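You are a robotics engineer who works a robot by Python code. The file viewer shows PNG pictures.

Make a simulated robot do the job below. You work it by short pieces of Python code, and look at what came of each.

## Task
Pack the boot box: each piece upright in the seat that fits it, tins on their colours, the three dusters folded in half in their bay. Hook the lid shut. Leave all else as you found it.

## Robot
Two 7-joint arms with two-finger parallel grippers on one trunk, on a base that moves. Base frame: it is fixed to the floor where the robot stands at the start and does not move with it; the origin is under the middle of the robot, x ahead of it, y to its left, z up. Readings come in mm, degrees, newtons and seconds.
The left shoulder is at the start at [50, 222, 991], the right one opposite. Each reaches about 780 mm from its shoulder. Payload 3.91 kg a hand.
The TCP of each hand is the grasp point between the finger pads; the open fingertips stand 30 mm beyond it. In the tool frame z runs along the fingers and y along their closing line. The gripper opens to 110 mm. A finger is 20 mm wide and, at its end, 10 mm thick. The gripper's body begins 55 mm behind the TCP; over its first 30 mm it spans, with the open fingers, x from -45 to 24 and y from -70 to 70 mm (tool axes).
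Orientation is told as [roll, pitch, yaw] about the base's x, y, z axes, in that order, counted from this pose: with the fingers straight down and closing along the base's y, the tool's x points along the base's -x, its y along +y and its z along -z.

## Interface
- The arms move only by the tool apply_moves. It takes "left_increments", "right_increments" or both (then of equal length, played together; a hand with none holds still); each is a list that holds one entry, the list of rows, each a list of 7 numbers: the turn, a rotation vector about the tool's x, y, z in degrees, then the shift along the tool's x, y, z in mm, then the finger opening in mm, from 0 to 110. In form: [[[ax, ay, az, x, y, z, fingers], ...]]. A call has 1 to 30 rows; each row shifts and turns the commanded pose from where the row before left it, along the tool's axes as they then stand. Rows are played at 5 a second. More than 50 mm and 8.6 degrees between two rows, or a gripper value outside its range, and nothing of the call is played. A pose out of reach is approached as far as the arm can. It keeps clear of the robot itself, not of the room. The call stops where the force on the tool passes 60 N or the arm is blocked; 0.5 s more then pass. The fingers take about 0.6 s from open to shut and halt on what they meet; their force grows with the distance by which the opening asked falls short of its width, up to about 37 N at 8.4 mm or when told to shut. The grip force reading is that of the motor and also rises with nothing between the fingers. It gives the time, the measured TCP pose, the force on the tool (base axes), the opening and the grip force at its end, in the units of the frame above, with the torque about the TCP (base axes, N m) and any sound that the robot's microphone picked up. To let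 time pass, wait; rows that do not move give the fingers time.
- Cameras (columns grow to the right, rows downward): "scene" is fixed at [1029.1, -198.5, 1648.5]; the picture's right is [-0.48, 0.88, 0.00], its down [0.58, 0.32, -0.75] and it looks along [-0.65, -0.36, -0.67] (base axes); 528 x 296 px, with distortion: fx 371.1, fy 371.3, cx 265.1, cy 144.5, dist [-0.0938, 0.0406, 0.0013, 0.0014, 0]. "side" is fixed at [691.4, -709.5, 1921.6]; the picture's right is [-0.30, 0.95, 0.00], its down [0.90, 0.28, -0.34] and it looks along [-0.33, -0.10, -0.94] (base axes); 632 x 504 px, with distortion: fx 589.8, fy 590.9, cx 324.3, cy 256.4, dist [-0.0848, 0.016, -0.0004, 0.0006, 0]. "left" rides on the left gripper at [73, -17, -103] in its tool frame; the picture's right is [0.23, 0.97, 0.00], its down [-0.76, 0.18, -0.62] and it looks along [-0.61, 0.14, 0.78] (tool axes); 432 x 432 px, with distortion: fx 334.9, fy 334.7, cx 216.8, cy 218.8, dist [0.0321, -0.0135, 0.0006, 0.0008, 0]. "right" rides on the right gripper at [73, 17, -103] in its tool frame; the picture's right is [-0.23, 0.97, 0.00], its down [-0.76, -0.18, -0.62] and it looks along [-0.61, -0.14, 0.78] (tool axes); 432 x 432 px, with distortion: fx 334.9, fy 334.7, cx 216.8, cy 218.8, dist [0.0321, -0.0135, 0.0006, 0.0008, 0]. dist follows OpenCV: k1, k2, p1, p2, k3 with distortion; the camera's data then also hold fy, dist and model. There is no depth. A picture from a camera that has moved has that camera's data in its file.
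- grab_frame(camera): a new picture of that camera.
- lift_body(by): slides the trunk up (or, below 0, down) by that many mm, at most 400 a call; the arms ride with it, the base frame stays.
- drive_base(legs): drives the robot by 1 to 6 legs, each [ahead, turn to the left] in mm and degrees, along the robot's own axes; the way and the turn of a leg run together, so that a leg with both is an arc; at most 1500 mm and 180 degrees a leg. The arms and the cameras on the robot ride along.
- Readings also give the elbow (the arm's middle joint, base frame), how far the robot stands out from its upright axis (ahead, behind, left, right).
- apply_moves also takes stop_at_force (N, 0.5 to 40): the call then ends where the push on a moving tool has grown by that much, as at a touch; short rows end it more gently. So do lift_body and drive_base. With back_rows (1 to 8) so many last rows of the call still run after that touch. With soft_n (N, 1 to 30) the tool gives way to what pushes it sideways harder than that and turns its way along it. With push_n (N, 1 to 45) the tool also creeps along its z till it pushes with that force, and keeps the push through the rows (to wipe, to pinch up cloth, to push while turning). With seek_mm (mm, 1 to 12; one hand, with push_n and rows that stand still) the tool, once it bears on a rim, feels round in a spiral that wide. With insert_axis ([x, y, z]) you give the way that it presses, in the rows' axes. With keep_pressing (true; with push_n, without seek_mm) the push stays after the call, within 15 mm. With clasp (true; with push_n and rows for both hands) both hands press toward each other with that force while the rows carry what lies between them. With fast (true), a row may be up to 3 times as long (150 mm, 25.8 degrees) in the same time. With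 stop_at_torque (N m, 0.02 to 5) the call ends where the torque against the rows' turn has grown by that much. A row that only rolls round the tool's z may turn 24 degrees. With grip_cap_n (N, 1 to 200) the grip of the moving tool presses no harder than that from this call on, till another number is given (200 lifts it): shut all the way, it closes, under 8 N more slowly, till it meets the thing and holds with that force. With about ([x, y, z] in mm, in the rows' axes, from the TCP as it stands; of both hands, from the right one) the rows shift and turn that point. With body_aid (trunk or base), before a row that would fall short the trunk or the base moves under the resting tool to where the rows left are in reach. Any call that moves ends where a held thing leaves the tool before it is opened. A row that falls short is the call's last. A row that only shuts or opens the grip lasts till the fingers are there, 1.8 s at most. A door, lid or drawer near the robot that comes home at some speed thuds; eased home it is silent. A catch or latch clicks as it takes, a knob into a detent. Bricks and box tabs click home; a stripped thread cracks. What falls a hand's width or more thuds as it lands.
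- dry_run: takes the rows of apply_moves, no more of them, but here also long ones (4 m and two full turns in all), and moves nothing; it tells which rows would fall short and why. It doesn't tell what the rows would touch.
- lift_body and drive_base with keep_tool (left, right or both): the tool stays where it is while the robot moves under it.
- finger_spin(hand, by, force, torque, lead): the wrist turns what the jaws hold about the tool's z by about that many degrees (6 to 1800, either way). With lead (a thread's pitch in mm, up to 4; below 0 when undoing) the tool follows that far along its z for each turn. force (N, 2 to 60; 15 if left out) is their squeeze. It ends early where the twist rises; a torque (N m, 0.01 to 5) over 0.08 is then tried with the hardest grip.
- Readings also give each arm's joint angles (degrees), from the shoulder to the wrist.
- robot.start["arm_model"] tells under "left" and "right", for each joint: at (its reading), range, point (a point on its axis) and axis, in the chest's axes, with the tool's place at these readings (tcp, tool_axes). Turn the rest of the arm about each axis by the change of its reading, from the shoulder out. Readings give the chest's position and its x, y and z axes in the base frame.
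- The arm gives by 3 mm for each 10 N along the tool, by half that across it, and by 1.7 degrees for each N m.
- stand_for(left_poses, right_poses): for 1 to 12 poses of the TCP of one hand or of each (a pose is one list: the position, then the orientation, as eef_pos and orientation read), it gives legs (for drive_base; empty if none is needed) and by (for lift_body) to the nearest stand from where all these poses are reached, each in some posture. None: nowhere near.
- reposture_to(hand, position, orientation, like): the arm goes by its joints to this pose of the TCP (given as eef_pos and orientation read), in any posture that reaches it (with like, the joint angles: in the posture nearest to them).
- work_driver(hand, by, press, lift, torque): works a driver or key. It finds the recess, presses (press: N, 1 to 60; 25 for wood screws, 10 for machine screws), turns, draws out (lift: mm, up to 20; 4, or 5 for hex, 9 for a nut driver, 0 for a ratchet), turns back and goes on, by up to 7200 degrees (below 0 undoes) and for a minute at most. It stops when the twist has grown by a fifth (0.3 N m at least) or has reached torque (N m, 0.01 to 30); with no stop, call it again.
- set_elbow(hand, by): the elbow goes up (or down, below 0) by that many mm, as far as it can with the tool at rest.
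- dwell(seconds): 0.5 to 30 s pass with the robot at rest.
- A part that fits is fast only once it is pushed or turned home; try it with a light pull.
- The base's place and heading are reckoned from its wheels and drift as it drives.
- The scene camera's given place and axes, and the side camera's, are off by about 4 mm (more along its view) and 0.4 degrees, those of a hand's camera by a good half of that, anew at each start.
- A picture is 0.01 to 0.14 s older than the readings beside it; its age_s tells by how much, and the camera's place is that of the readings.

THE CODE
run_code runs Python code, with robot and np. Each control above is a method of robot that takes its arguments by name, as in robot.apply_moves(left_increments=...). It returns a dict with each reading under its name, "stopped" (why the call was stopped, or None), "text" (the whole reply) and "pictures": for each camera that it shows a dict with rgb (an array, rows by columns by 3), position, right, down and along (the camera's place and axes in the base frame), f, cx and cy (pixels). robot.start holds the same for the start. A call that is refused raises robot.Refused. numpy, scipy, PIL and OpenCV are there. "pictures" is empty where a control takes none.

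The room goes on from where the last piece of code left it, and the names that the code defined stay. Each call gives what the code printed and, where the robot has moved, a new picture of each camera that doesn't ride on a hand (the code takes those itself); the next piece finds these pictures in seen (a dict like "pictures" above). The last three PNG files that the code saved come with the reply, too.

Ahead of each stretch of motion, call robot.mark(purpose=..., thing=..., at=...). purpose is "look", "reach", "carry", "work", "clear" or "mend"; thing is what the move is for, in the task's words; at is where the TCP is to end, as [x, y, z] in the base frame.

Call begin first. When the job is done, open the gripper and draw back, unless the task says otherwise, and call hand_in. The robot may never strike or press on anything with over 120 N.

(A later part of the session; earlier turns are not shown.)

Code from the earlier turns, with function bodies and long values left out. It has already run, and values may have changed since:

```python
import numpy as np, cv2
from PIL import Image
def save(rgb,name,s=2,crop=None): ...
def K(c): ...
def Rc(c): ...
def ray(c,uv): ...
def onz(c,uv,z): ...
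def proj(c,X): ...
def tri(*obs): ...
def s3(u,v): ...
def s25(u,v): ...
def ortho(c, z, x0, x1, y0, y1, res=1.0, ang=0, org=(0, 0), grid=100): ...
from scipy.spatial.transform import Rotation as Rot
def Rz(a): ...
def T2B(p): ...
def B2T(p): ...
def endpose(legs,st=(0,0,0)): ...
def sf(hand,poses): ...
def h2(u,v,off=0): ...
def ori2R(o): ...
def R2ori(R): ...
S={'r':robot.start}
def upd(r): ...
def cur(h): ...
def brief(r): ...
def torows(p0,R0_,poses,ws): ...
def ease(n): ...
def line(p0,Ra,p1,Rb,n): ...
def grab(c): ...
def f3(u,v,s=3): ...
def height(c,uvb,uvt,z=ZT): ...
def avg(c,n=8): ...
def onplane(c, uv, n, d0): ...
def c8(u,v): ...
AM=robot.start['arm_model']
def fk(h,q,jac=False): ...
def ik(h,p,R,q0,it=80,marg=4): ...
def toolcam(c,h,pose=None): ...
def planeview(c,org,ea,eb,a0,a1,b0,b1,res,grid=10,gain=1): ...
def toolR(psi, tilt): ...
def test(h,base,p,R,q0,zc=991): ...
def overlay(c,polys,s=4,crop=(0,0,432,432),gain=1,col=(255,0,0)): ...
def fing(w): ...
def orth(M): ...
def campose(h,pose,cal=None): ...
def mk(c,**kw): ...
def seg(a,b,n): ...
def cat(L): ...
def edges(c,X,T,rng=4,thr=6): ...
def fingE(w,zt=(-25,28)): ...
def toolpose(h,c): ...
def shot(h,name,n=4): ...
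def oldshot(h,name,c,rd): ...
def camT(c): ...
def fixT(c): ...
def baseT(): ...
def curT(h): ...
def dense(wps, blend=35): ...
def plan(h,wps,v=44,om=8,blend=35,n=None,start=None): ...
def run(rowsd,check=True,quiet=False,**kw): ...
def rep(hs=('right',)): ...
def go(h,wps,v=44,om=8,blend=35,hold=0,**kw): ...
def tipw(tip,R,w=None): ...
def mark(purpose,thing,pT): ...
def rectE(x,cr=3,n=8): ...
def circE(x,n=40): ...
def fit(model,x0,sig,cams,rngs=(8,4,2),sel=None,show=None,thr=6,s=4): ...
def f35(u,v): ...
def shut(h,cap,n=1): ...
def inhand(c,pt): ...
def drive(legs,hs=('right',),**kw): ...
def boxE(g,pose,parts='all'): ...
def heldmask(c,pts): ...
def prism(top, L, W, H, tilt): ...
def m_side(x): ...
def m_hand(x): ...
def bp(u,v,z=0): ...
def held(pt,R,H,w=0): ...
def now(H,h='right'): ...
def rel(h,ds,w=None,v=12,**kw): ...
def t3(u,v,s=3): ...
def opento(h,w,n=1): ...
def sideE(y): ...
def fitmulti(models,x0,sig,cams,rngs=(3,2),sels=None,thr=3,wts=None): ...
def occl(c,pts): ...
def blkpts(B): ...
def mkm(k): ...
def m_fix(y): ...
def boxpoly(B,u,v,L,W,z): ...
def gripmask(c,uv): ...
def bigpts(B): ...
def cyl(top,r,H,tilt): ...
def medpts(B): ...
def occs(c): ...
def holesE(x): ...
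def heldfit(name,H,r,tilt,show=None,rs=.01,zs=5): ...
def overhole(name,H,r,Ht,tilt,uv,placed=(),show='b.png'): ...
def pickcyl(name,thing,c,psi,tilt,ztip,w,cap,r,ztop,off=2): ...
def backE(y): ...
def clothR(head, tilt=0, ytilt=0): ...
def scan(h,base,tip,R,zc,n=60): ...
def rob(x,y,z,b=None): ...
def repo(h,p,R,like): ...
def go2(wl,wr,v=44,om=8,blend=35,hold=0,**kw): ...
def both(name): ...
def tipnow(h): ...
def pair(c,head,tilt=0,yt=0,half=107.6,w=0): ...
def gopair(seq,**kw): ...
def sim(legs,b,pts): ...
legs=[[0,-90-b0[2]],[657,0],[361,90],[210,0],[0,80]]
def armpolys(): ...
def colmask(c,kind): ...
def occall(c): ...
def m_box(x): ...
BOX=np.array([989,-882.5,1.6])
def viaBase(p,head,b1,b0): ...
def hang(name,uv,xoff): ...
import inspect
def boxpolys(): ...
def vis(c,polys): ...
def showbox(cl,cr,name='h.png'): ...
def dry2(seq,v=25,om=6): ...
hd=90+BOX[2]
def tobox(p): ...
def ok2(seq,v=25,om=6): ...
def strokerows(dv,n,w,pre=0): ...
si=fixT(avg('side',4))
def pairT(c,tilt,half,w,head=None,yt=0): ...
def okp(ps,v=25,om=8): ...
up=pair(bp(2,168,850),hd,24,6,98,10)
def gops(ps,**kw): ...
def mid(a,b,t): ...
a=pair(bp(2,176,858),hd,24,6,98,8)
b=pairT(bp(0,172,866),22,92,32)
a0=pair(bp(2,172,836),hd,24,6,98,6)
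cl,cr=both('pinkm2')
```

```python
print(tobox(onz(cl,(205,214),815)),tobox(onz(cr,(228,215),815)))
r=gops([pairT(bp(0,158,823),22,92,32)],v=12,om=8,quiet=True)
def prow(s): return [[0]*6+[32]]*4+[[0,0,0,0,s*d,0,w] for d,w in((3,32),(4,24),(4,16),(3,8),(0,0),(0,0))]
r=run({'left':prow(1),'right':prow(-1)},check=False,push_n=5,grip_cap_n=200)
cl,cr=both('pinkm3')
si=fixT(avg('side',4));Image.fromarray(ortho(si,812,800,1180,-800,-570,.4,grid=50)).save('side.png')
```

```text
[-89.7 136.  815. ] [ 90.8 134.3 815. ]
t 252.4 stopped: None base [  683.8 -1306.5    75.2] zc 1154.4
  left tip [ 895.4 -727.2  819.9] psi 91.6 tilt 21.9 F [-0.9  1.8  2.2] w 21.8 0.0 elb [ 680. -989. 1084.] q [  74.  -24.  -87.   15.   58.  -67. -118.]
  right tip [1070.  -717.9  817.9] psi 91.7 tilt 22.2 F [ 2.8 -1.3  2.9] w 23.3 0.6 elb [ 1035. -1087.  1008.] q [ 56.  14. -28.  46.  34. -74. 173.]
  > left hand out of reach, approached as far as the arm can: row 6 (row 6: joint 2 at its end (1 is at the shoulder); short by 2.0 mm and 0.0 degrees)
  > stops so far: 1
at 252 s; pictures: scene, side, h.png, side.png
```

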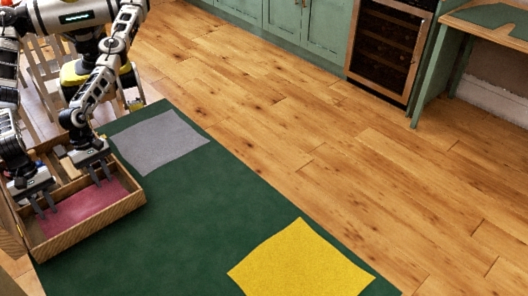

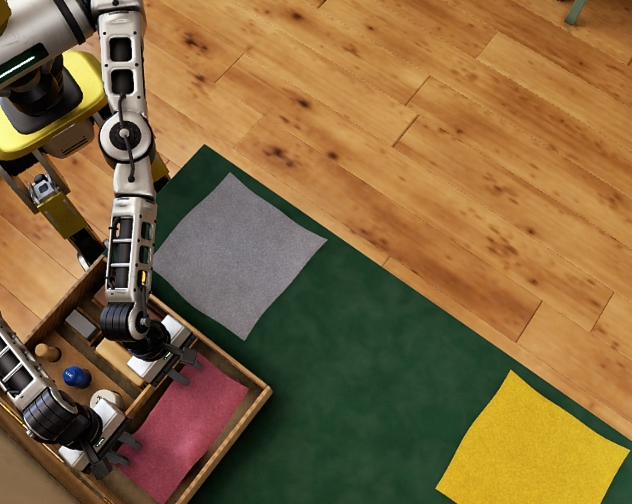

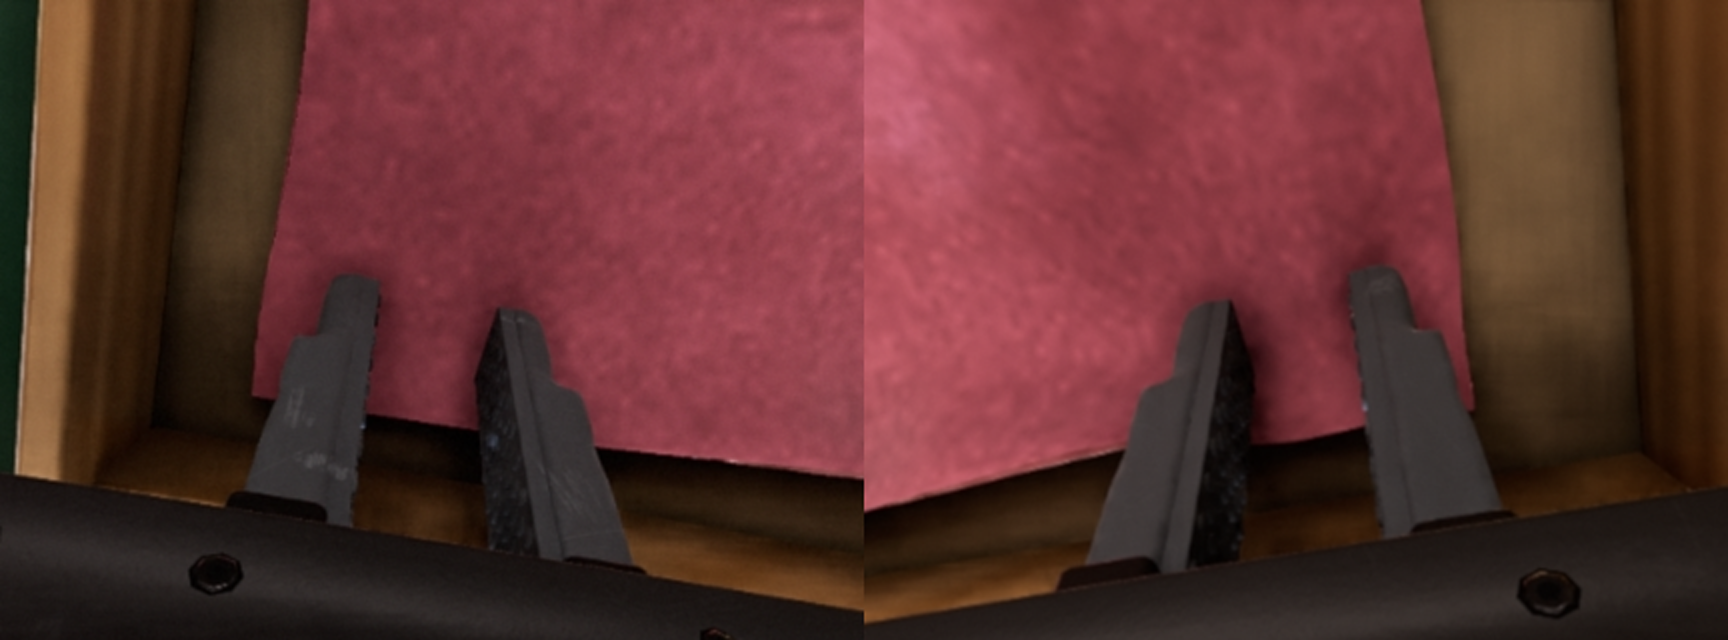

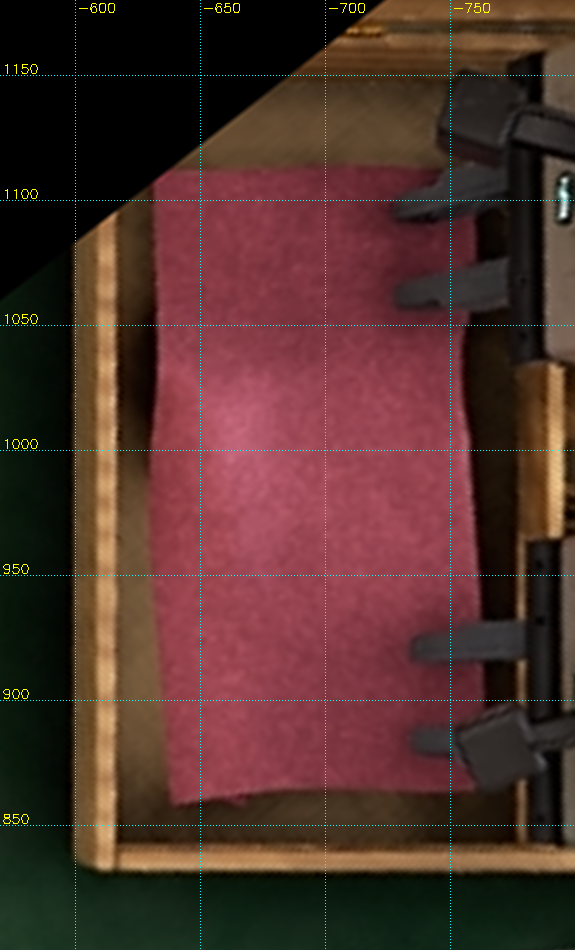

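```python
Rl=toolR(hd,28)
r=go('left',[tipw(bp(-89,158,824),Rl,30)],v=10,om=4,quiet=True)
L=[[0]*6+[30]]*4+[[0,0,0,0,d,0,w] for d,w in((2,24),(3,16),(3,8),(0,0),(0,0))]
Rr=[[0]*6+[24]]*4+[[0,0,0,0,-d,0,w] for d,w in((0,24),(3,16),(3,8),(0,0),(0,0))]
print(robot.dry_run(left_increments=[[[0,0,0,0,8,8,30]]])['text'][:200])
r=run({'left':L,'right':Rr},check=False,push_n=6,grip_cap_n=200)
cl,cr=both('pinkm4')
si=fixT(avg('side',4));Image.fromarray(ortho(si,812,800,1180,-800,-570,.4,grid=50)).save('side.png')
```

```text
every row is in reach
t 260.1 stopped: None base [  683.5 -1307.     75.2] zc 1154.4
  left tip [ 903.9 -723.3  818.2] psi 91.6 tilt 28.3 F [0.1 1.2 5.6] w 0.0 8.6 elb [ 678. -989. 1077.] q [  73.  -23.  -90.   19.   52.  -65. -111.]
  right tip [1063.  -716.3  817.6] psi 91.7 tilt 22.6 F [ 1.7 -2.2  6.2] w 0.0 6.3 elb [ 1032. -1087.  1005.] q [ 56.  13. -28.  46.  33. -74. 173.]
  > left hand out of reach, approached as far as the arm can: row 8 (row 8: joint 2 at its end (1 is at the shoulder); short by 0.0 mm and 0.0 degrees)
  > stops so far: 1
at 260 s; pictures: scene, side, h.png, side.png
```

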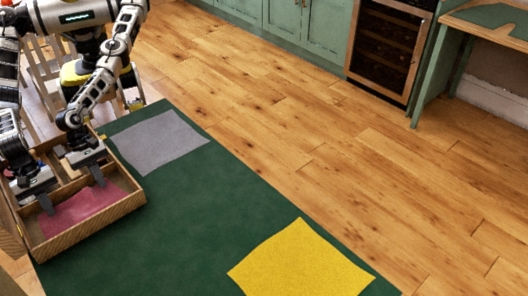

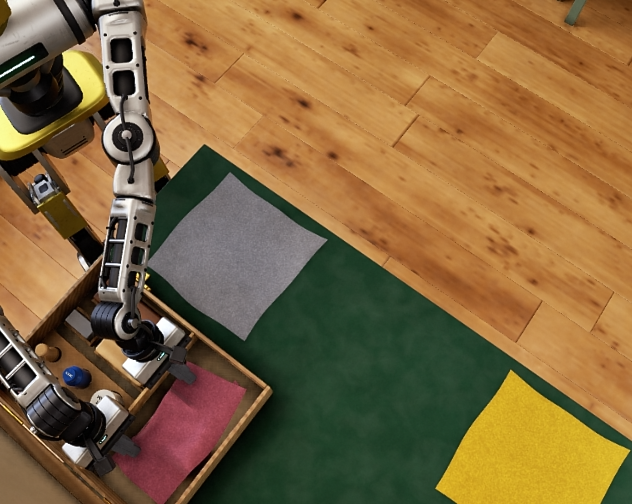

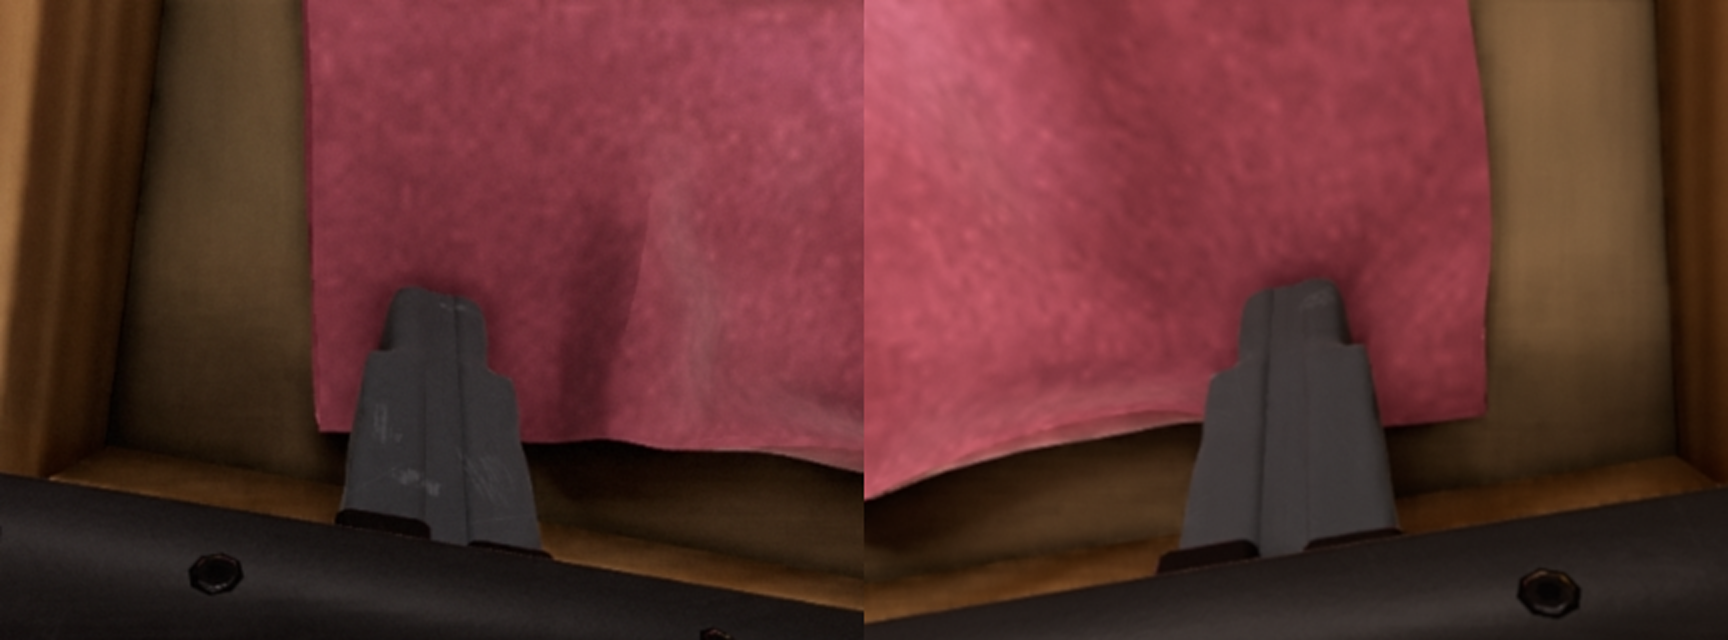

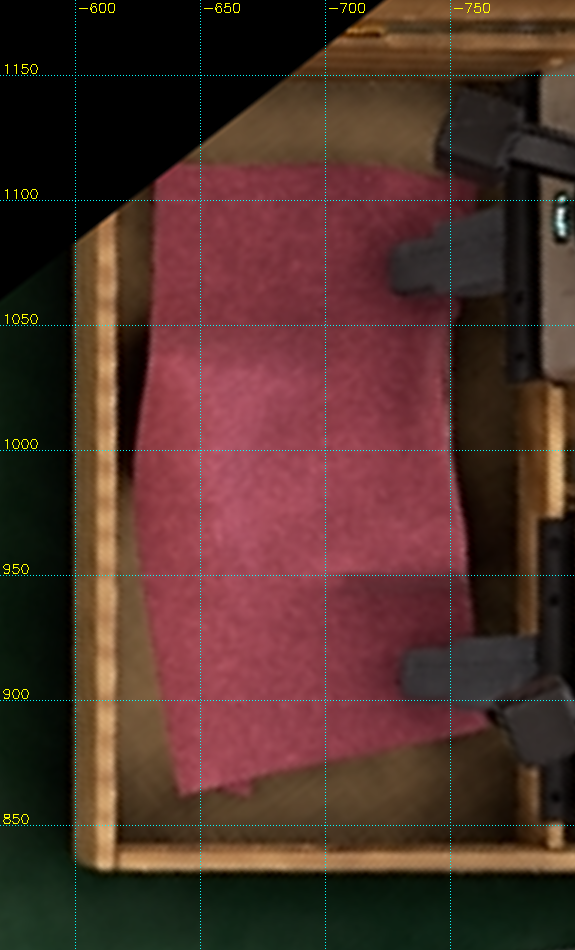

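```python
mark('mend','pink duster',bp(-105,149,846))
L=[[0,0,0,0,-25/6,0,0]]*6;Rr=[[0,0,0,0,16/6,0,0]]*6
r=run({'left':L,'right':Rr},check=False,push_n=4)
cl,cr=both('pinkm5')
si=fixT(avg('side',4));Image.fromarray(ortho(si,812,800,1180,-800,-570,.4,grid=50)).save('side.png')
```

```text
t 261.9 stopped: None base [  683.4 -1306.9    75.2] zc 1154.4
  left tip [ 880.  -724.5  818.3] psi 91.6 tilt 28.3 F [1.8 1.4 3.9] w 0.0 8.0 elb [ 631. -956. 1072.] q [  73.  -12.  -91.   39.   50.  -70. -104.]
  right tip [1076.4 -716.1  817.6] psi 91.7 tilt 22.5 F [-3.8 -1.8  4.9] w 0.0 6.1 elb [ 1036. -1085.  1011.] q [ 57.  14. -27.  43.  34. -73. 171.]
  > stops so far: 1
at 262 s; pictures: scene, side, h.png, side.png
```

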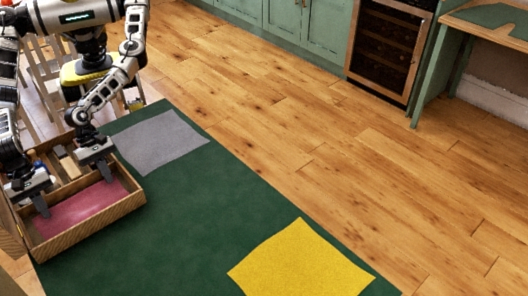

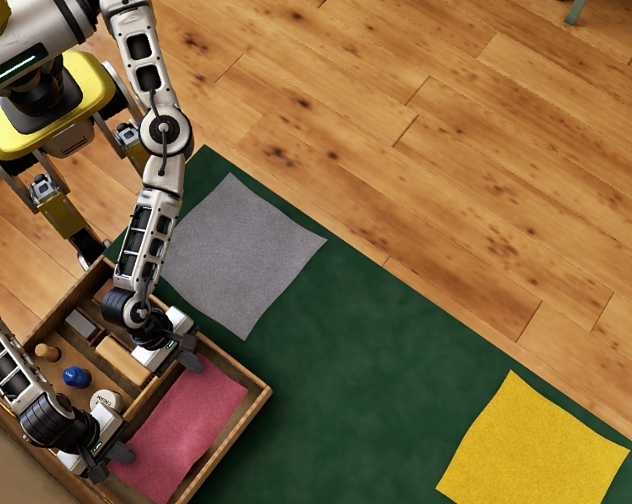

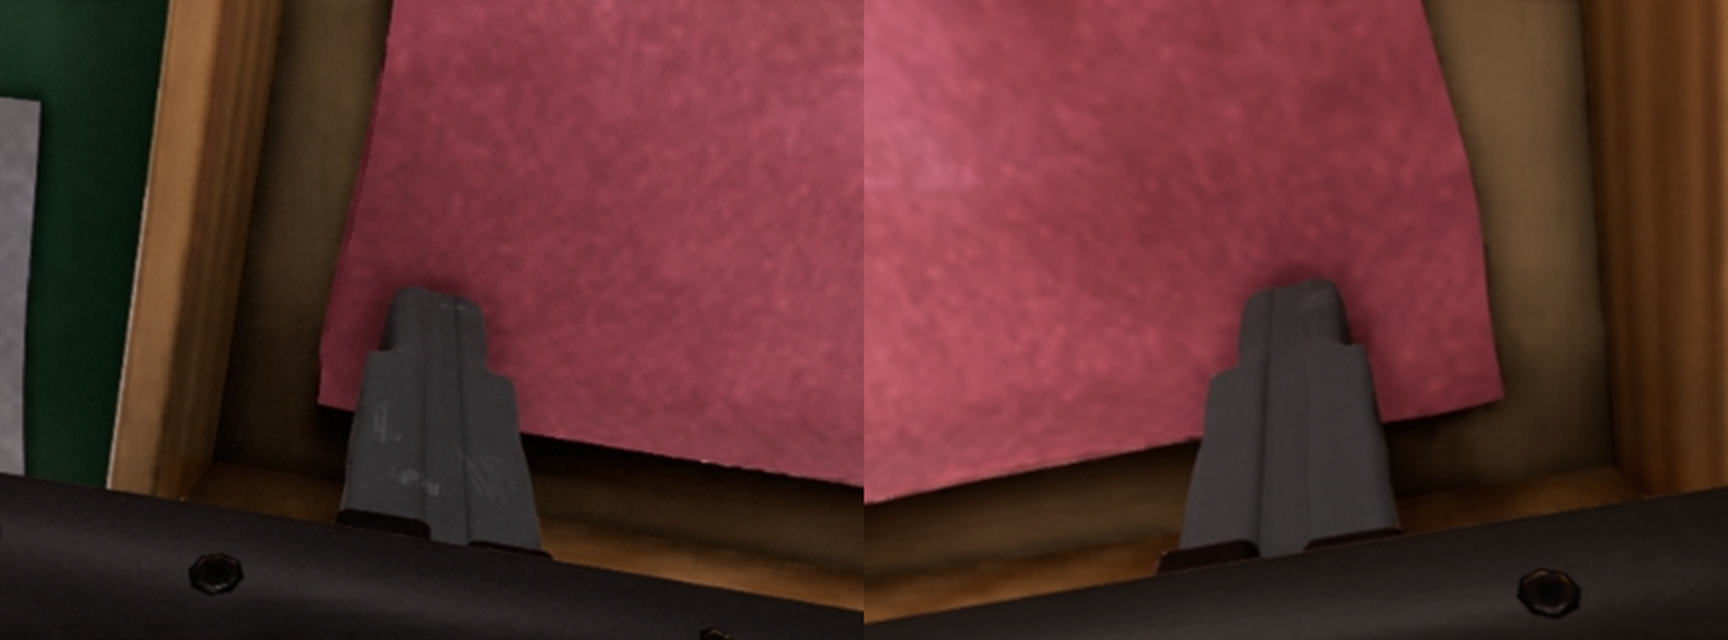

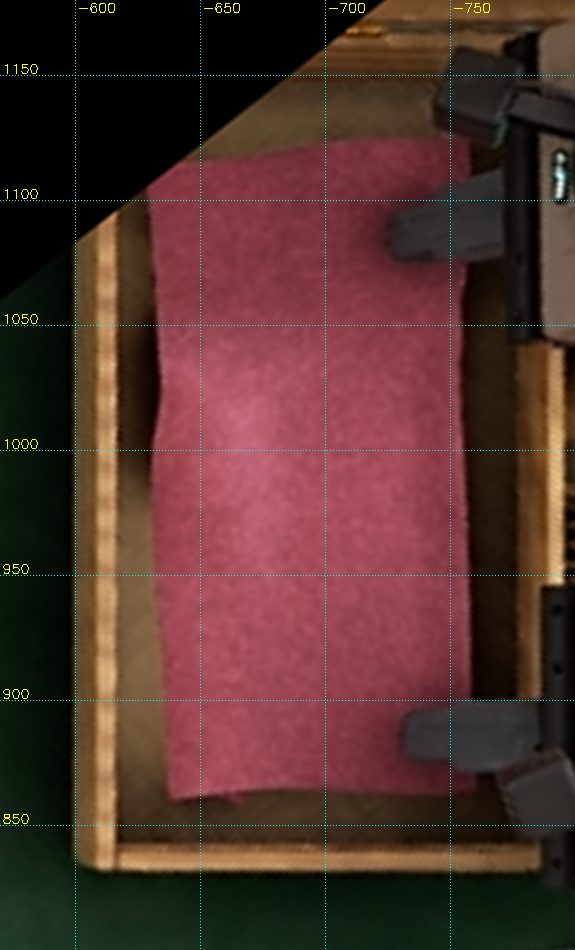

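```python
def ok1(h,wps,v=30,om=8):
    rows,_=plan(h,wps,v,om,15)
    t=robot.dry_run(**{h+'_increments':[rows]})['text'];return str(len(rows))+' '+t[:330]
p0,R0=curT('left')
for head,yt,u in [(100,30,-80),(105,30,-80),(110,30,-80),(110,35,-80),(105,35,-80),(110,25,-90),(115,30,-70),(105,40,-70)]:
    R=clothR(head,0,yt)
    print(head,yt,u,ok1('left',[(p0+[0,0,55],R0,20),tipw(bp(u,195,885),R,40),tipw(bp(u,200,812),R,40),tipw(bp(u,222,885),R,0)]))
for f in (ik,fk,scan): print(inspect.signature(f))
```

```text
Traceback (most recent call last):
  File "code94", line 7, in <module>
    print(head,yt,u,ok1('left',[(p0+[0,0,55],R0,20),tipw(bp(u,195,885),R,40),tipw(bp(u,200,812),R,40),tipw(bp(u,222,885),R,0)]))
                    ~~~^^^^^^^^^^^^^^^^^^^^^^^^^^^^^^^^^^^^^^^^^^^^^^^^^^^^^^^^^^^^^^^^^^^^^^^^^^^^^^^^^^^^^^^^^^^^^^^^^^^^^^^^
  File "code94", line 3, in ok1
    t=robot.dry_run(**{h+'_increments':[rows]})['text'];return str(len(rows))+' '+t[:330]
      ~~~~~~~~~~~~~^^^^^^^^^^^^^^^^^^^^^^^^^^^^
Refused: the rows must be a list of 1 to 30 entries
at 262 s; pictures: none, as the robot has not moved
```

```python
def okl(h,wps):
    p,R=curT(h);rows=[]
    for q,Q,w in wps:
        rows.append([*map(float,Rot.from_matrix(R.T@Q).as_rotvec(degrees=True)),*map(float,R.T@(q-p)),float(w)]);p,R=q,Q
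    t=robot.dry_run(**{h+'_increments':[rows]})['text'];return t[:300]
for head,yt,u in [(100,30,-80),(105,30,-80),(110,30,-80),(110,35,-80),(105,35,-80),(110,25,-90),(115,30,-70),(105,40,-70)]:
    R=clothR(head,0,yt)
    print(head,yt,u,okl('left',[(p0+[0,-20,55],R0,20),tipw(bp(u,170,885),clothR(head,15,yt),40),tipw(bp(u,195,885),R,40),tipw(bp(u,200,812),R,40),tipw(bp(u,222,885),R,0)]))
```

```text
100 30 -80 left hand would fall short: row 1, 2 (row 1: joint 2 at its end (1 is at the shoulder); short by 36.0 mm and 57.0 degrees; another posture of the arm reaches the last pose; with body_aid the robot looks for a place from which the rows are in reach)
105 30 -80 left hand would fall short: row 1, 2 (row 1: joint 2 at its end (1 is at the shoulder); short by 36.0 mm and 57.0 degrees; another posture of the arm reaches the last pose; with body_aid the robot looks for a place from which the rows are in reach)
110 30 -80 left hand would fall short: row 1, 2 (row 1: joint 2 at its end (1 is at the shoulder); short by 36.0 mm and 57.0 degrees; another posture of the arm reaches the last pose; with body_aid the robot looks for a place from which the rows are in reach)
110 35 -80 left hand would fall short: row 1, 2 (row 1: joint 2 at its end (1 is at the shoulder); short by 36.0 mm and 57.0 degrees; another posture of the arm reaches the last pose; with body_aid the robot looks for a place from which the rows are in reach)
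105 35 -80 left hand would fall short: row 1, 2 (row 1: joint 2 at its end (1 is at the shoulder); short by 36.0 mm and 57.0 degrees; another posture of the arm reaches the last pose; with body_aid the robot looks for a place from which the rows are in reach)
110 25 -90 left hand would fall short: row 1, 2 (row 1: joint 2 at its end (1 is at the shoulder); short by 36.0 mm and 57.0 degrees; another posture of the arm reaches the last pose; with body_aid the robot looks for a place from which the rows are in reach)
115 30 -70 left hand would fall short: row 1, 2 (row 1: joint 2 at its end (1 is at the shoulder); short by 36.0 mm and 57.0 degrees; another posture of the arm reaches the last pose; with body_aid the robot looks for a place from which the rows are in reach)
105 40 -70 left hand would fall short: row 1, 2 (row 1: joint 2 at its end (1 is at the shoulder); short by 36.0 mm and 57.0 degrees; another posture of the arm reaches the last pose; with body_aid the robot looks for a place from which the rows are in reach)
at 262 s; pictures: scene, side
```

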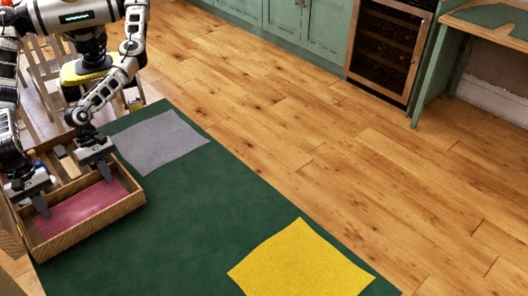

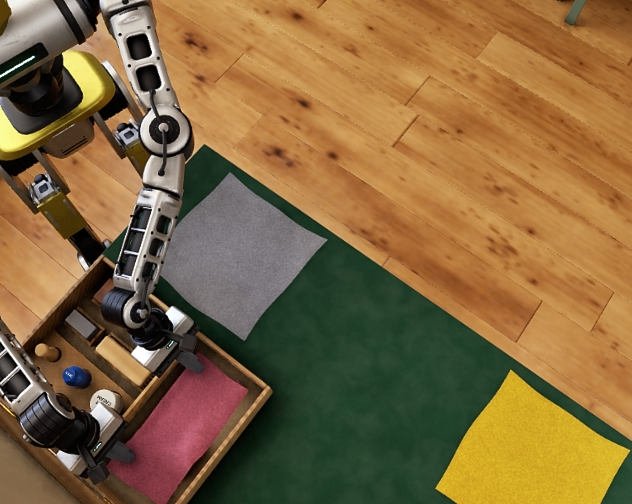

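```python
def ikT(h,tip,R,q0,base=None,zc=None,marg=2):
    base=baseT() if base is None else base;zc=S['r']['chest position'][2] if zc is None else zc
    Rb=Rz(base[2]);p=np.array(tip)-30*R[:,2]
    q,ep,er=ik(h,Rb.T@(p-[base[0],base[1],zc]),Rb.T@R,q0,it=150,marg=marg)
    el=Rb@fk(h,q,True)[3][3]+[base[0],base[1],zc]
    return q.round(),round(ep,1),round(er,1),el.round()
print(np.array(AM['left']['range']).T,np.array(AM['right']['range']).T)
q0=[73,-12,-91,39,50,-70,-15]
for head,yt,u in [(100,30,-80),(110,30,-80),(110,35,-80),(105,35,-80),(110,25,-90),(115,30,-70),(105,40,-70),(110,40,-70)]:
    R=clothR(head,0,yt)
    print(head,yt,u,ikT('left',bp(u,200,812),R,q0),ikT('left',bp(u,222,885),R,q0)[1:3])
    print('    ',ok1('left',[(p0+[0,-20,55],R0,20),tipw(bp(u,170,885),clothR(head,15,yt),40),tipw(bp(u,195,885),R,40),tipw(bp(u,200,812),R,40),tipw(bp(u,222,885),R,0)],v=50,om=15)[:200])
```

```text
[[ -66.  -23. -147.    2. -164. -115. -172.]
 [ 170.  147.  147.  144.  164.  115.  172.]] [[ -66.  -23. -147.    2. -164. -115. -172.]
 [ 170.  147.  147.  144.  164.  115.  172.]]
100 30 -80 (array([ 71.,  -7., -74.,  21.,  87., -56., -46.]), np.float64(22.9), np.float64(0.1), array([ 607., -947., 1064.])) (np.float64(25.7), np.float64(0.4))
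     21 left hand would fall short: row 5, 6, 7, 8, 9, 10 (row 5: joint 2 at its end (1 is at the shoulder); short by 7.0 mm and 11.0 degrees; another posture of the arm reaches the last pose; with body_ai
110 30 -80 (array([ 72., -13., -68.,  13.,  79., -53., -38.]), np.float64(20.7), np.float64(2.8), array([ 631., -958., 1072.])) (np.float64(53.8), np.float64(8.0))
     22 left hand would fall short: row 5, 6, 7, 8, 9, 10, 11 (row 5: joint 2 at its end (1 is at the shoulder); short by 4.0 mm and 7.0 degrees; another posture of the arm reaches the last pose; with body
110 35 -80 (array([ 69., -10., -64.,  17.,  79., -49., -40.]), np.float64(0.3), np.float64(0.0), array([ 617., -953., 1061.])) (np.float64(0.6), np.float64(0.1))
     22 left hand would fall short: row 5, 6, 7, 8, 9, 10 (row 5: joint 2 at its end (1 is at the shoulder); short by 4.0 mm and 7.0 degrees; another posture of the arm reaches the last pose; with body_aid
105 35 -80 (array([ 71., -13., -61.,   8.,  83., -51., -53.]), np.float64(4.3), np.float64(0.4), array([ 633., -958., 1073.])) (np.float64(7.5), np.float64(0.4))
     22 left hand would fall short: row 5, 6, 7, 8, 9, 10 (row 5: joint 2 at its end (1 is at the shoulder); short by 4.0 mm and 7.0 degrees; another posture of the arm reaches the last pose; with body_aid
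110 25 -90 (array([ 73.,  -9., -77.,  20.,  83., -56., -31.]), np.float64(18.0), np.float64(1.4), array([ 617., -949., 1072.])) (np.float64(19.3), np.float64(0.3))
     22 left hand would fall short: row 5, 6, 7, 8, 9, 10, 11 (row 5: joint 2 at its end (1 is at the shoulder); short by 4.0 mm and 7.0 degrees; another posture of the arm reaches the last pose; with body
115 30 -70 (array([ 72., -14., -70.,  13.,  77., -51., -30.]), np.float64(26.4), np.float64(3.6), array([ 638., -962., 1072.])) (np.float64(55.8), np.float64(8.2))
     22 left hand would fall short: row 5, 6, 7, 8, 9, 10, 11 (row 5: joint 2 at its end (1 is at the shoulder); short by 6.0 mm and 10.0 degrees; another posture of the arm reaches the last pose; with bod
105 40 -70 (array([ 70., -13., -59.,   8.,  87., -48., -57.]), np.float64(2.7), np.float64(0.2), array([ 631., -959., 1066.])) (np.float64(3.4), np.float64(0.3))
     22 left hand would fall short: row 5, 6, 7, 8, 9, 10 (row 5: joint 2 at its end (1 is at the shoulder); short by 4.0 mm and 7.0 degrees; another posture of the arm reaches the last pose; with body_aid
110 40 -70 (array([ 67.,  -7., -64.,  22.,  80., -45., -40.]), np.float64(0.1), np.float64(0.0), array([ 605., -952., 1047.])) (np.float64(0.1), np.float64(0.0))
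     22 left hand would fall short: row 5, 6, 7, 8, 9, 10 (row 5: joint 2 at its end (1 is at the shoulder); short by 6.0 mm and 10.0 degrees; another posture of the arm reaches the last pose; with body_ai
at 262 s; pictures: scene, side
```

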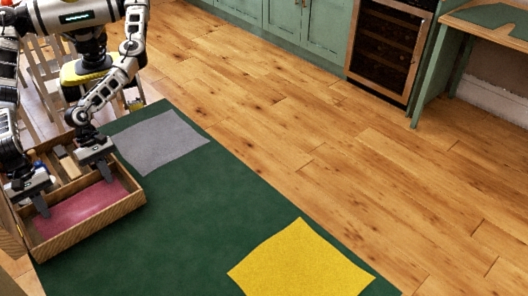

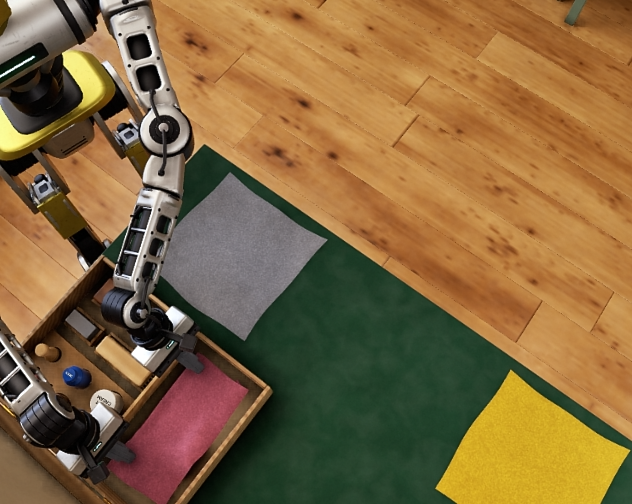

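```python
BOX0=[988,-901.3,-0.1]
def bp0(u,v,z): return Rz(BOX0[2])@[u,v,z]+[BOX0[0],BOX0[1],0]
qL=[83,-5,-84,56,57,-86,-13];qR=[72,35,-62,66,65,-76,100]
for b in [(235,-400,28),(235,-330,45),(235,-300,30),(235,-260,20),(225,-330,35)]:
  for zc in (1154,):
    print(b,zc)
    print('  pink',ikT('right',bp0(-80,200,812),clothR(90),qR,b,zc))
    print('  pink lean',ikT('right',bp0(-80,200,812),clothR(90,0,12),qR,b,zc))
    print('  yA L',ikT('left',[656,-23,802],clothR(0),qL,b,zc),'\n     R',ikT('right',[656,-238,802],clothR(0),qR,b,zc))
    print('  yB L',ikT('left',[549,-130,802],clothR(90),qL,b,zc),'\n     R',ikT('right',[764,-130,802],clothR(90),qR,b,zc))
```

```text
(235, -400, 28) 1154
  pink (array([ 60.,  62., -64.,  46.,  81., -80.,  10.]), np.float64(0.0), np.float64(0.0), array([ 626., -732., 1084.]))
  pink lean (array([ 53.,  73., -65.,  66.,  80., -65.,  21.]), np.float64(0.0), np.float64(0.0), array([ 593., -777., 1098.]))
  yA L (array([ 73.,  21., -85.,  62.,  76., -81., -77.]), np.float64(0.0), np.float64(0.0), array([ 375.,   24., 1071.])) 
     R (array([  44.,   12.,  -51.,   87.,   42., -107.,  170.]), np.float64(0.0), np.float64(0.0), array([ 594., -511.,  952.]))
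  yB L (array([ 58.,  30., -76., 102.,  63., -93.,  40.]), np.float64(0.0), np.float64(0.0), array([ 318.,   43., 1018.])) 
     R (array([ 74., -13., -76.,  16.,  68., -79.,  57.]), np.float64(25.7), np.float64(4.9), array([ 587., -367., 1080.]))
(235, -330, 45) 1154
  pink (array([ 41.,  91., -78.,  46., 118., -65.,  -7.]), np.float64(0.2), np.float64(0.0), array([ 647., -653., 1146.]))
  pink lean (array([ 46., 101., -90.,  64., 120., -44.,  -1.]), np.float64(0.1), np.float64(0.0), array([ 618., -680., 1179.]))
  yA L (array([ 73., -15., -87.,  35.,  74., -81., -84.]), np.float64(0.0), np.float64(0.0), array([ 372.,  -13., 1073.])) 
     R (array([  16.,   34.,  -22.,  117.,   41., -113.,  170.]), np.float64(4.3), np.float64(0.8), array([ 601., -505.,  917.]))
  yB L (array([ 60.,   0., -82.,  86.,  60., -95.,  38.]), np.float64(0.1), np.float64(0.0), array([ 311.,   32., 1009.])) 
     R (array([ 63.,  37., -71.,  77.,  69., -87.,  81.]), np.float64(0.0), np.float64(0.0), array([ 703., -411., 1047.]))
(235, -300, 30) 1154
  pink (array([ 61.,  63., -62.,  23.,  83., -79., -12.]), np.float64(0.2), np.float64(0.0), array([ 637., -621., 1089.]))
  pink lean (array([ 48.,  79., -64.,  53.,  93., -61.,   1.]), np.float64(0.0), np.float64(0.0), array([ 586., -687., 1110.]))
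  yA L (array([ 72.,  11., -87.,  67.,  74., -83., -63.]), np.float64(0.1), np.float64(0.0), array([ 393.,   90., 1063.])) 
     R (array([  33.,   30.,  -43.,  108.,   46., -109.,  170.]), np.float64(0.0), np.float64(0.0), array([ 593., -507.,  939.]))
  yB L (array([ 57.,  13., -80., 100.,  59., -97.,  52.]), np.float64(0.1), np.float64(0.0), array([358.,  85., 998.])) 
     R (array([ 68.,  18., -76.,  63.,  68., -86.,  72.]), np.float64(0.3), np.float64(0.0), array([ 660., -398., 1048.]))
(235, -260, 20) 1154
  pink (array([ 63.,  49., -33.,  21.,  50., -84., -17.]), np.float64(27.4), np.float64(2.0), array([ 609., -593., 1077.]))
  pink lean (array([ 63.,  58., -62.,  29.,  82., -68., -12.]), np.float64(0.0), np.float64(0.0), array([ 589., -626., 1082.]))
  yA L (array([ 70.,  22., -86.,  82.,  72., -84., -50.]), np.float64(0.0), np.float64(0.0), array([ 425.,  146., 1060.])) 
     R (array([  46.,   31.,  -60.,  105.,   55., -101.,  170.]), np.float64(0.0), np.float64(0.0), array([ 590., -516.,  978.]))
  yB L (array([ 55.,  18., -78., 107.,  58., -99.,  63.]), np.float64(0.0), np.float64(0.0), array([404., 117., 990.])) 
     R (array([ 69.,   9., -78.,  57.,  68., -86.,  66.]), np.float64(0.0), np.float64(0.0), array([ 630., -384., 1051.]))
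(225, -330, 35) 1154
  pink (array([ 53.,  71., -61.,  34.,  89., -77.,  -5.]), np.float64(0.3), np.float64(0.0), array([ 630., -655., 1095.]))
  pink lean (array([ 44.,  85., -67.,  58.,  98., -57.,   5.]), np.float64(0.0), np.float64(0.0), array([ 592., -704., 1128.]))
  yA L (array([ 73.,   2., -86.,  53.,  74., -82., -74.]), np.float64(0.0), np.float64(0.0), array([ 377.,   37., 1067.])) 
     R (array([  31.,   29.,  -38.,  106.,   43., -111.,  169.]), np.float64(0.1), np.float64(0.0), array([ 592., -505.,  933.]))
  yB L (array([ 59.,  10., -80.,  93.,  60., -95.,  44.]), np.float64(0.0), np.float64(0.0), array([ 329.,   56., 1006.])) 
     R (array([ 68.,  20., -74.,  59.,  68., -86.,  72.]), np.float64(0.2), np.float64(0.0), array([ 660., -398., 1051.]))
at 262 s; pictures: none, as the robot has not moved
```

```python
b=baseT();ct=rob(430,-10,1000)
mark('clear','pink duster',ct+[0,0,30])
pL,RL=curT('left');pR,RR_=curT('right')
a=((pL+[0,-6,50],RL,0),(pR+[0,-6,50],RR_,0))
a2=((pL+[-10,-35,110],RL,10),(pR+[-10,-35,110],RR_,10))
e=pair(ct,b[2]+25,15,0,112,40)
seq=[a,a2,e]
print(okp(seq,40,8.3))
r=gops(seq,v=40,om=8.3,blend=25)
legs=[[-110,30],[0,75],[265,0],[314,-90],[760,0]]
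print(endpose(legs,baseT()))
```

```text
30 left hand would fall short: row 18, 19, 20, 21, 22, 23, 24, 25, 26, 27, 28 (row 18: joint 7 at its end (1 is at the shoulder); short by 11.0 mm and 9. | right hand would fall short: row 11, 12, 13, 14, 15, 16, 17, 18, 19, 20, 21, 22, 23, 24, 25, 26, 27, 28 (row 11: joint 2, 7 at its end (1 is at the sh
Traceback (most recent call last):
  File "code98", line 9, in <module>
    r=gops(seq,v=40,om=8.3,blend=25)
  File "code90", line 2, in gops
    def gops(ps,**kw): return go2([p[0] for p in ps],[p[1] for p in ps],**kw)
                              ~~~^^^^^^^^^^^^^^^^^^^^^^^^^^^^^^^^^^^^^^^^^^^^
  File "code67", line 5, in go2
    return run({'left':L+[[0]*6+[L[-1][6]]]*hold,'right':Rr+[[0]*6+[Rr[-1][6]]]*hold},**kw)
  File "code14", line 33, in run
    if 'every row is in reach' not in t: raise RuntimeError(t)
                                         ^^^^^^^^^^^^^^^^^^^^^
RuntimeError: left hand would fall short: row 18, 19, 20, 21, 22, 23, 24, 25, 26, 27, 28 (row 18: joint 7 at its end (1 is at the shoulder); short by 11.0 mm and 9.0 degrees; another posture of the arm reaches the last pose; with body_aid the robot looks for a place from which the rows are in reach)
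right hand would fall short: row 11, 12, 13, 14, 15, 16, 17, 18, 19, 20, 21, 22, 23, 24, 25, 26, 27, 28 (row 11: joint 2, 7 at its end (1 is at the shoulder); short by 3.0 mm and 3.0 degrees; another posture of the arm reaches the last pose; with body_aid the robot looks for a place from which the rows are in reach)
at 262 s; pictures: scene, side
```

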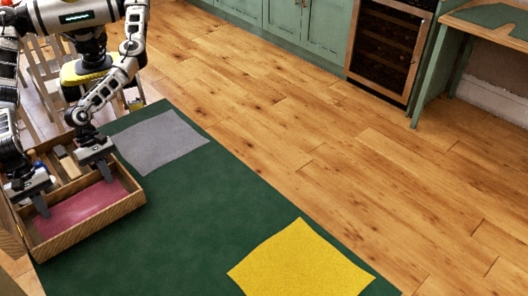

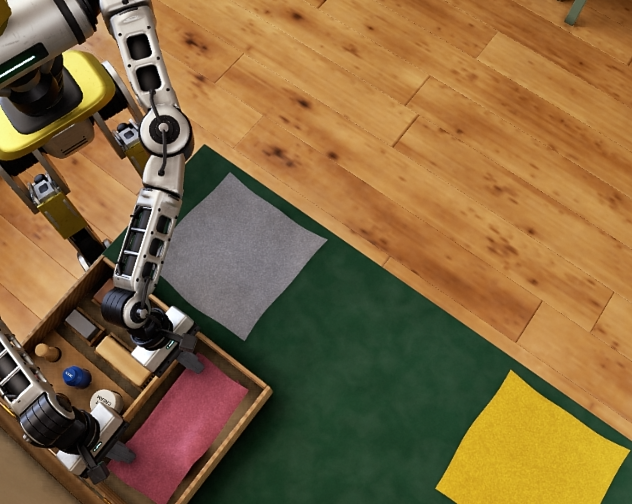

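```python
a=((pL+[0,0,30],RL,0),(pR+[0,0,30],RR_,0))
B1=pairT(bp(-6,160,875),28,98,8);B2=pair(bp(-30,105,940),hd,26,4,106,25)
e=pair(ct,b[2]+20,15,0,112,40)
for seq in ([a,mid(B1,B2,.15),B2],[a,mid(B1,B2,.15),B2,e]):
    print(okp(seq,45,8.5)[:600])
print(ikT('left',e[0][0]+30*e[0][1][:,2],e[0][1],qL),ikT('right',e[1][0]+30*e[1][1][:,2],e[1][1],qR))
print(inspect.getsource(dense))
```

```text
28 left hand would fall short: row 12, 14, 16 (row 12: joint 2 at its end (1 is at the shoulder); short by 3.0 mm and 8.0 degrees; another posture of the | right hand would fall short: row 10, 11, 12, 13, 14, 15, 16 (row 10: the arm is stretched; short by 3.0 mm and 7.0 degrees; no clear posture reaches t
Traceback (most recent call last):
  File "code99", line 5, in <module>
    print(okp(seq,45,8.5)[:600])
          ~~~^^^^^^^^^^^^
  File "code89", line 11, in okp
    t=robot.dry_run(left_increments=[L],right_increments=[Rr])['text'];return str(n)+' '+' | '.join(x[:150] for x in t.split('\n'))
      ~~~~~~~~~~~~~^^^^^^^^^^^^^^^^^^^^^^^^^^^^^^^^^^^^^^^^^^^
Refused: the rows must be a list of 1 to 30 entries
at 262 s; pictures: scene, side
```

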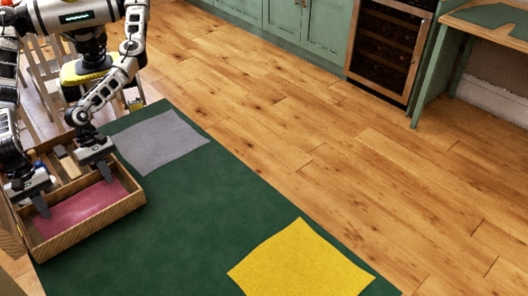

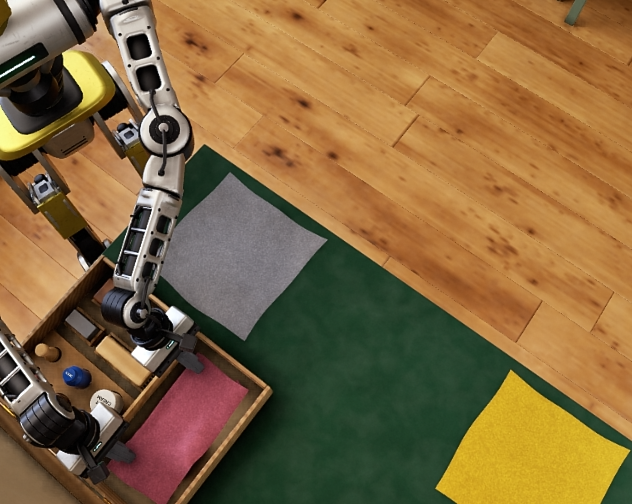

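```python
seq=[a,mid(B1,B2,.15),B2]
rows,poses=plan('left',[p[0] for p in seq],45,8.5,15)
print(np.round(rows,1))
print(RL.round(2),B2[0][1].round(2),hd,b)
print(robot.dry_run(left_increments=[rows])['text'])
```

```text
[[ -0.   -0.   -0.    1.7  -1.9  -3.    0. ]
 [  0.    0.    0.    5.1  -5.6  -9.1   0. ]
 [  0.    0.    0.    6.5  -6.4 -12.7   0. ]
 [  1.4  -1.2  -5.8   0.8  -0.7  -1.8   0.6]
 [  1.6  -1.3  -6.4   0.9  -0.7  -1.8   1.3]
 [  1.9  -1.6  -7.7   1.   -0.7  -2.2   2.1]
 [  2.   -1.7  -8.    1.1  -0.6  -2.4   2.9]
 [  2.   -1.7  -8.    1.   -0.5  -2.4   3.8]
 [  2.   -1.7  -8.    1.1  -0.5  -2.6   4.6]
 [  2.   -1.7  -8.    1.1  -0.4  -2.8   5.5]
 [  2.   -1.7  -8.    1.1  -0.4  -2.8   6.3]
 [  2.   -1.7  -8.    1.2  -0.4  -3.7   7.1]
 [  2.   -1.7  -8.    1.   -0.4  -3.8   8. ]
 [  2.   -1.7  -8.    0.6  -0.5  -3.9   8.8]
 [  2.   -1.7  -8.    0.4  -0.7  -3.9   9.7]
 [  2.   -1.7  -8.2   0.1  -1.   -3.9  10.5]
 [ -0.1  -0.4  -8.1  -0.1  -1.7  -5.   12.1]
 [ -0.1  -0.4  -8.4  -0.2  -2.4  -5.6  13.6]
 [ -0.1  -0.4  -8.4  -0.   -3.5  -7.7  15.2]
 [ -0.1  -0.4  -8.4   0.4  -3.5  -7.7  16.8]
 [ -0.1  -0.4  -8.4   0.9  -3.3  -7.7  18.4]
 [ -0.1  -0.4  -8.4   1.3  -3.2  -7.8  20. ]
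 [ -0.1  -0.4  -8.1   1.6  -2.8  -7.5  21.5]
 [ -0.1  -0.4  -6.7   1.6  -2.1  -6.3  22.7]
 [ -0.1  -0.3  -5.2   1.4  -1.5  -4.9  23.7]
 [ -0.1  -0.2  -3.7   1.1  -1.   -3.5  24.4]
 [ -0.   -0.1  -2.2   0.7  -0.5  -2.1  24.9]
 [ -0.   -0.   -0.7   0.2  -0.2  -0.7  25. ]]
[[ 0.9  0.1  0.5]
 [-0.2 -0.9  0.4]
 [ 0.4 -0.5 -0.8]] [[-1.  -0.   0.1]
 [ 0.   0.9  0.4]
 [-0.1  0.4 -0.9]] 91.6 [  683.4 -1306.9    75.2]
left hand would fall short: row 12, 14, 16 (row 12: joint 2 at its end (1 is at the shoulder); short by 3.0 mm and 8.0 degrees; another posture of the arm reaches the last pose; with body_aid the robot looks for a place from which the rows are in reach)
at 262 s; pictures: scene, side
```

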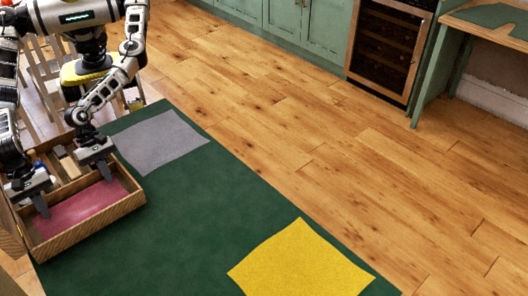

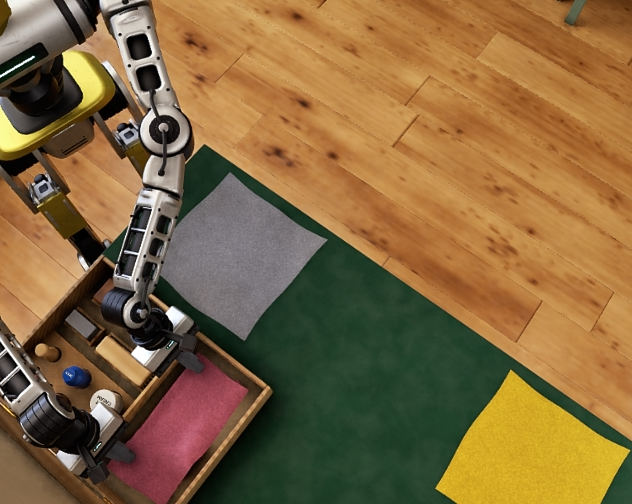

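```python
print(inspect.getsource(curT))
import types
used={}
for n,f in list(globals().items()):
    if isinstance(f,types.FunctionType):
        def names(co):
            s=set(co.co_names)
            for c in co.co_consts:
                if isinstance(c,types.CodeType): s|=names(c)
            return s
        for g_ in names(f.__code__):
            if g_ in globals() and not callable(globals()[g_]) and not isinstance(globals()[g_],types.ModuleType): used.setdefault(g_,[]).append(n)
print({k:v[:4] for k,v in used.items()})
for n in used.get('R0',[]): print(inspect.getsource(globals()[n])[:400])
```

```text
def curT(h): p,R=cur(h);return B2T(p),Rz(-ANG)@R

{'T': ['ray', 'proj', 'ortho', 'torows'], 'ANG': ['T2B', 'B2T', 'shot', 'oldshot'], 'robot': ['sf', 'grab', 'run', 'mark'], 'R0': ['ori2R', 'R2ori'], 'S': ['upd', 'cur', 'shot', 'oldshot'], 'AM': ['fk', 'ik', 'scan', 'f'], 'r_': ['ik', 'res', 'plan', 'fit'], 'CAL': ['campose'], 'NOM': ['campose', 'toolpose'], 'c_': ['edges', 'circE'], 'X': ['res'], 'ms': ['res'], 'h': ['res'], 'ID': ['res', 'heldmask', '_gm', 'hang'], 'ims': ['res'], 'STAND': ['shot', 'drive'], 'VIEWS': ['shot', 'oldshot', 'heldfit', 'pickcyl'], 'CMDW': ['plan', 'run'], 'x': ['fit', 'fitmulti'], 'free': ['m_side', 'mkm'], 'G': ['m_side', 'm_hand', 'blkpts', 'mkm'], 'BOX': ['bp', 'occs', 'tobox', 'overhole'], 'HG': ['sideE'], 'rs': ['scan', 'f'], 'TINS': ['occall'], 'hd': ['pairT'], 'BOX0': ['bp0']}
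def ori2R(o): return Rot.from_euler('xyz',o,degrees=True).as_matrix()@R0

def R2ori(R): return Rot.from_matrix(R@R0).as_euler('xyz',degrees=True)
at 262 s; pictures: none, as the robot has not moved
```

```python
R0=np.diag([-1.,1,-1]);rep(['left','right'])
b=baseT();ct=rob(430,-10,1000)
pL,RL=curT('left');pR,RR_=curT('right')
a=((pL+[0,0,32],RL,0),(pR+[0,0,32],RR_,0))
B1=pairT(bp(-6,160,885),28,98,8);B2=pair(bp(-40,100,950),hd,24,3,106,25)
e=pair(ct,b[2]+20,15,0,112,40)
seq=[a,mid(B1,B2,.2),B2,e]
t=okp(seq,45,8.3);print(t)
if 'every row' in t:
    mark('clear','pink duster',ct+[0,0,30]);r=gops(seq,v=45,om=8.3,blend=15)
legs=[[-110,30],[0,75],[265,0],[314,-90],[760,0]]
print(endpose(legs,baseT()))
```

```text
t 261.9 stopped: None base [  683.4 -1306.9    75.2] zc 1154.4
  left tip [ 880.  -724.5  818.3] psi 91.6 tilt 28.3 F [1.8 1.4 3.9] w 0.0 8.0 elb [ 631. -956. 1072.] q [  73.  -12.  -91.   39.   50.  -70. -104.]
  right tip [1076.4 -716.1  817.6] psi 91.7 tilt 22.5 F [-3.8 -1.8  4.9] w 0.0 6.1 elb [ 1036. -1085.  1011.] q [ 57.  14. -27.  43.  34. -73. 171.]
  > stops so far: 1
20 every row is in reach
t 266.4 stopped: None base [  683.9 -1306.     75.2] zc 1153.6
  left tip [ 691.  -902.4 1000.2] psi -174.8 tilt 14.8 F [1.5 0.1 1. ] w 40.0 0.1 elb [ 414. -911. 1176.] q [  94.   32.  -82.  120.   84. -101.   16.]
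  right tip [ 916.  -883.1  995.7] psi -175.1 tilt 14.6 F [ 0.4  0.3 -2.1] w 39.2 0.0 elb [ 1121. -1111.  1095.] q [  75.   34.  -60.  107.   72. -104.  135.]
  > stops so far: 1
(np.float64(216.00608951694684), np.float64(-456.44121902304767), np.float64(90.19999999999999))
at 266 s; pictures: scene, side
```

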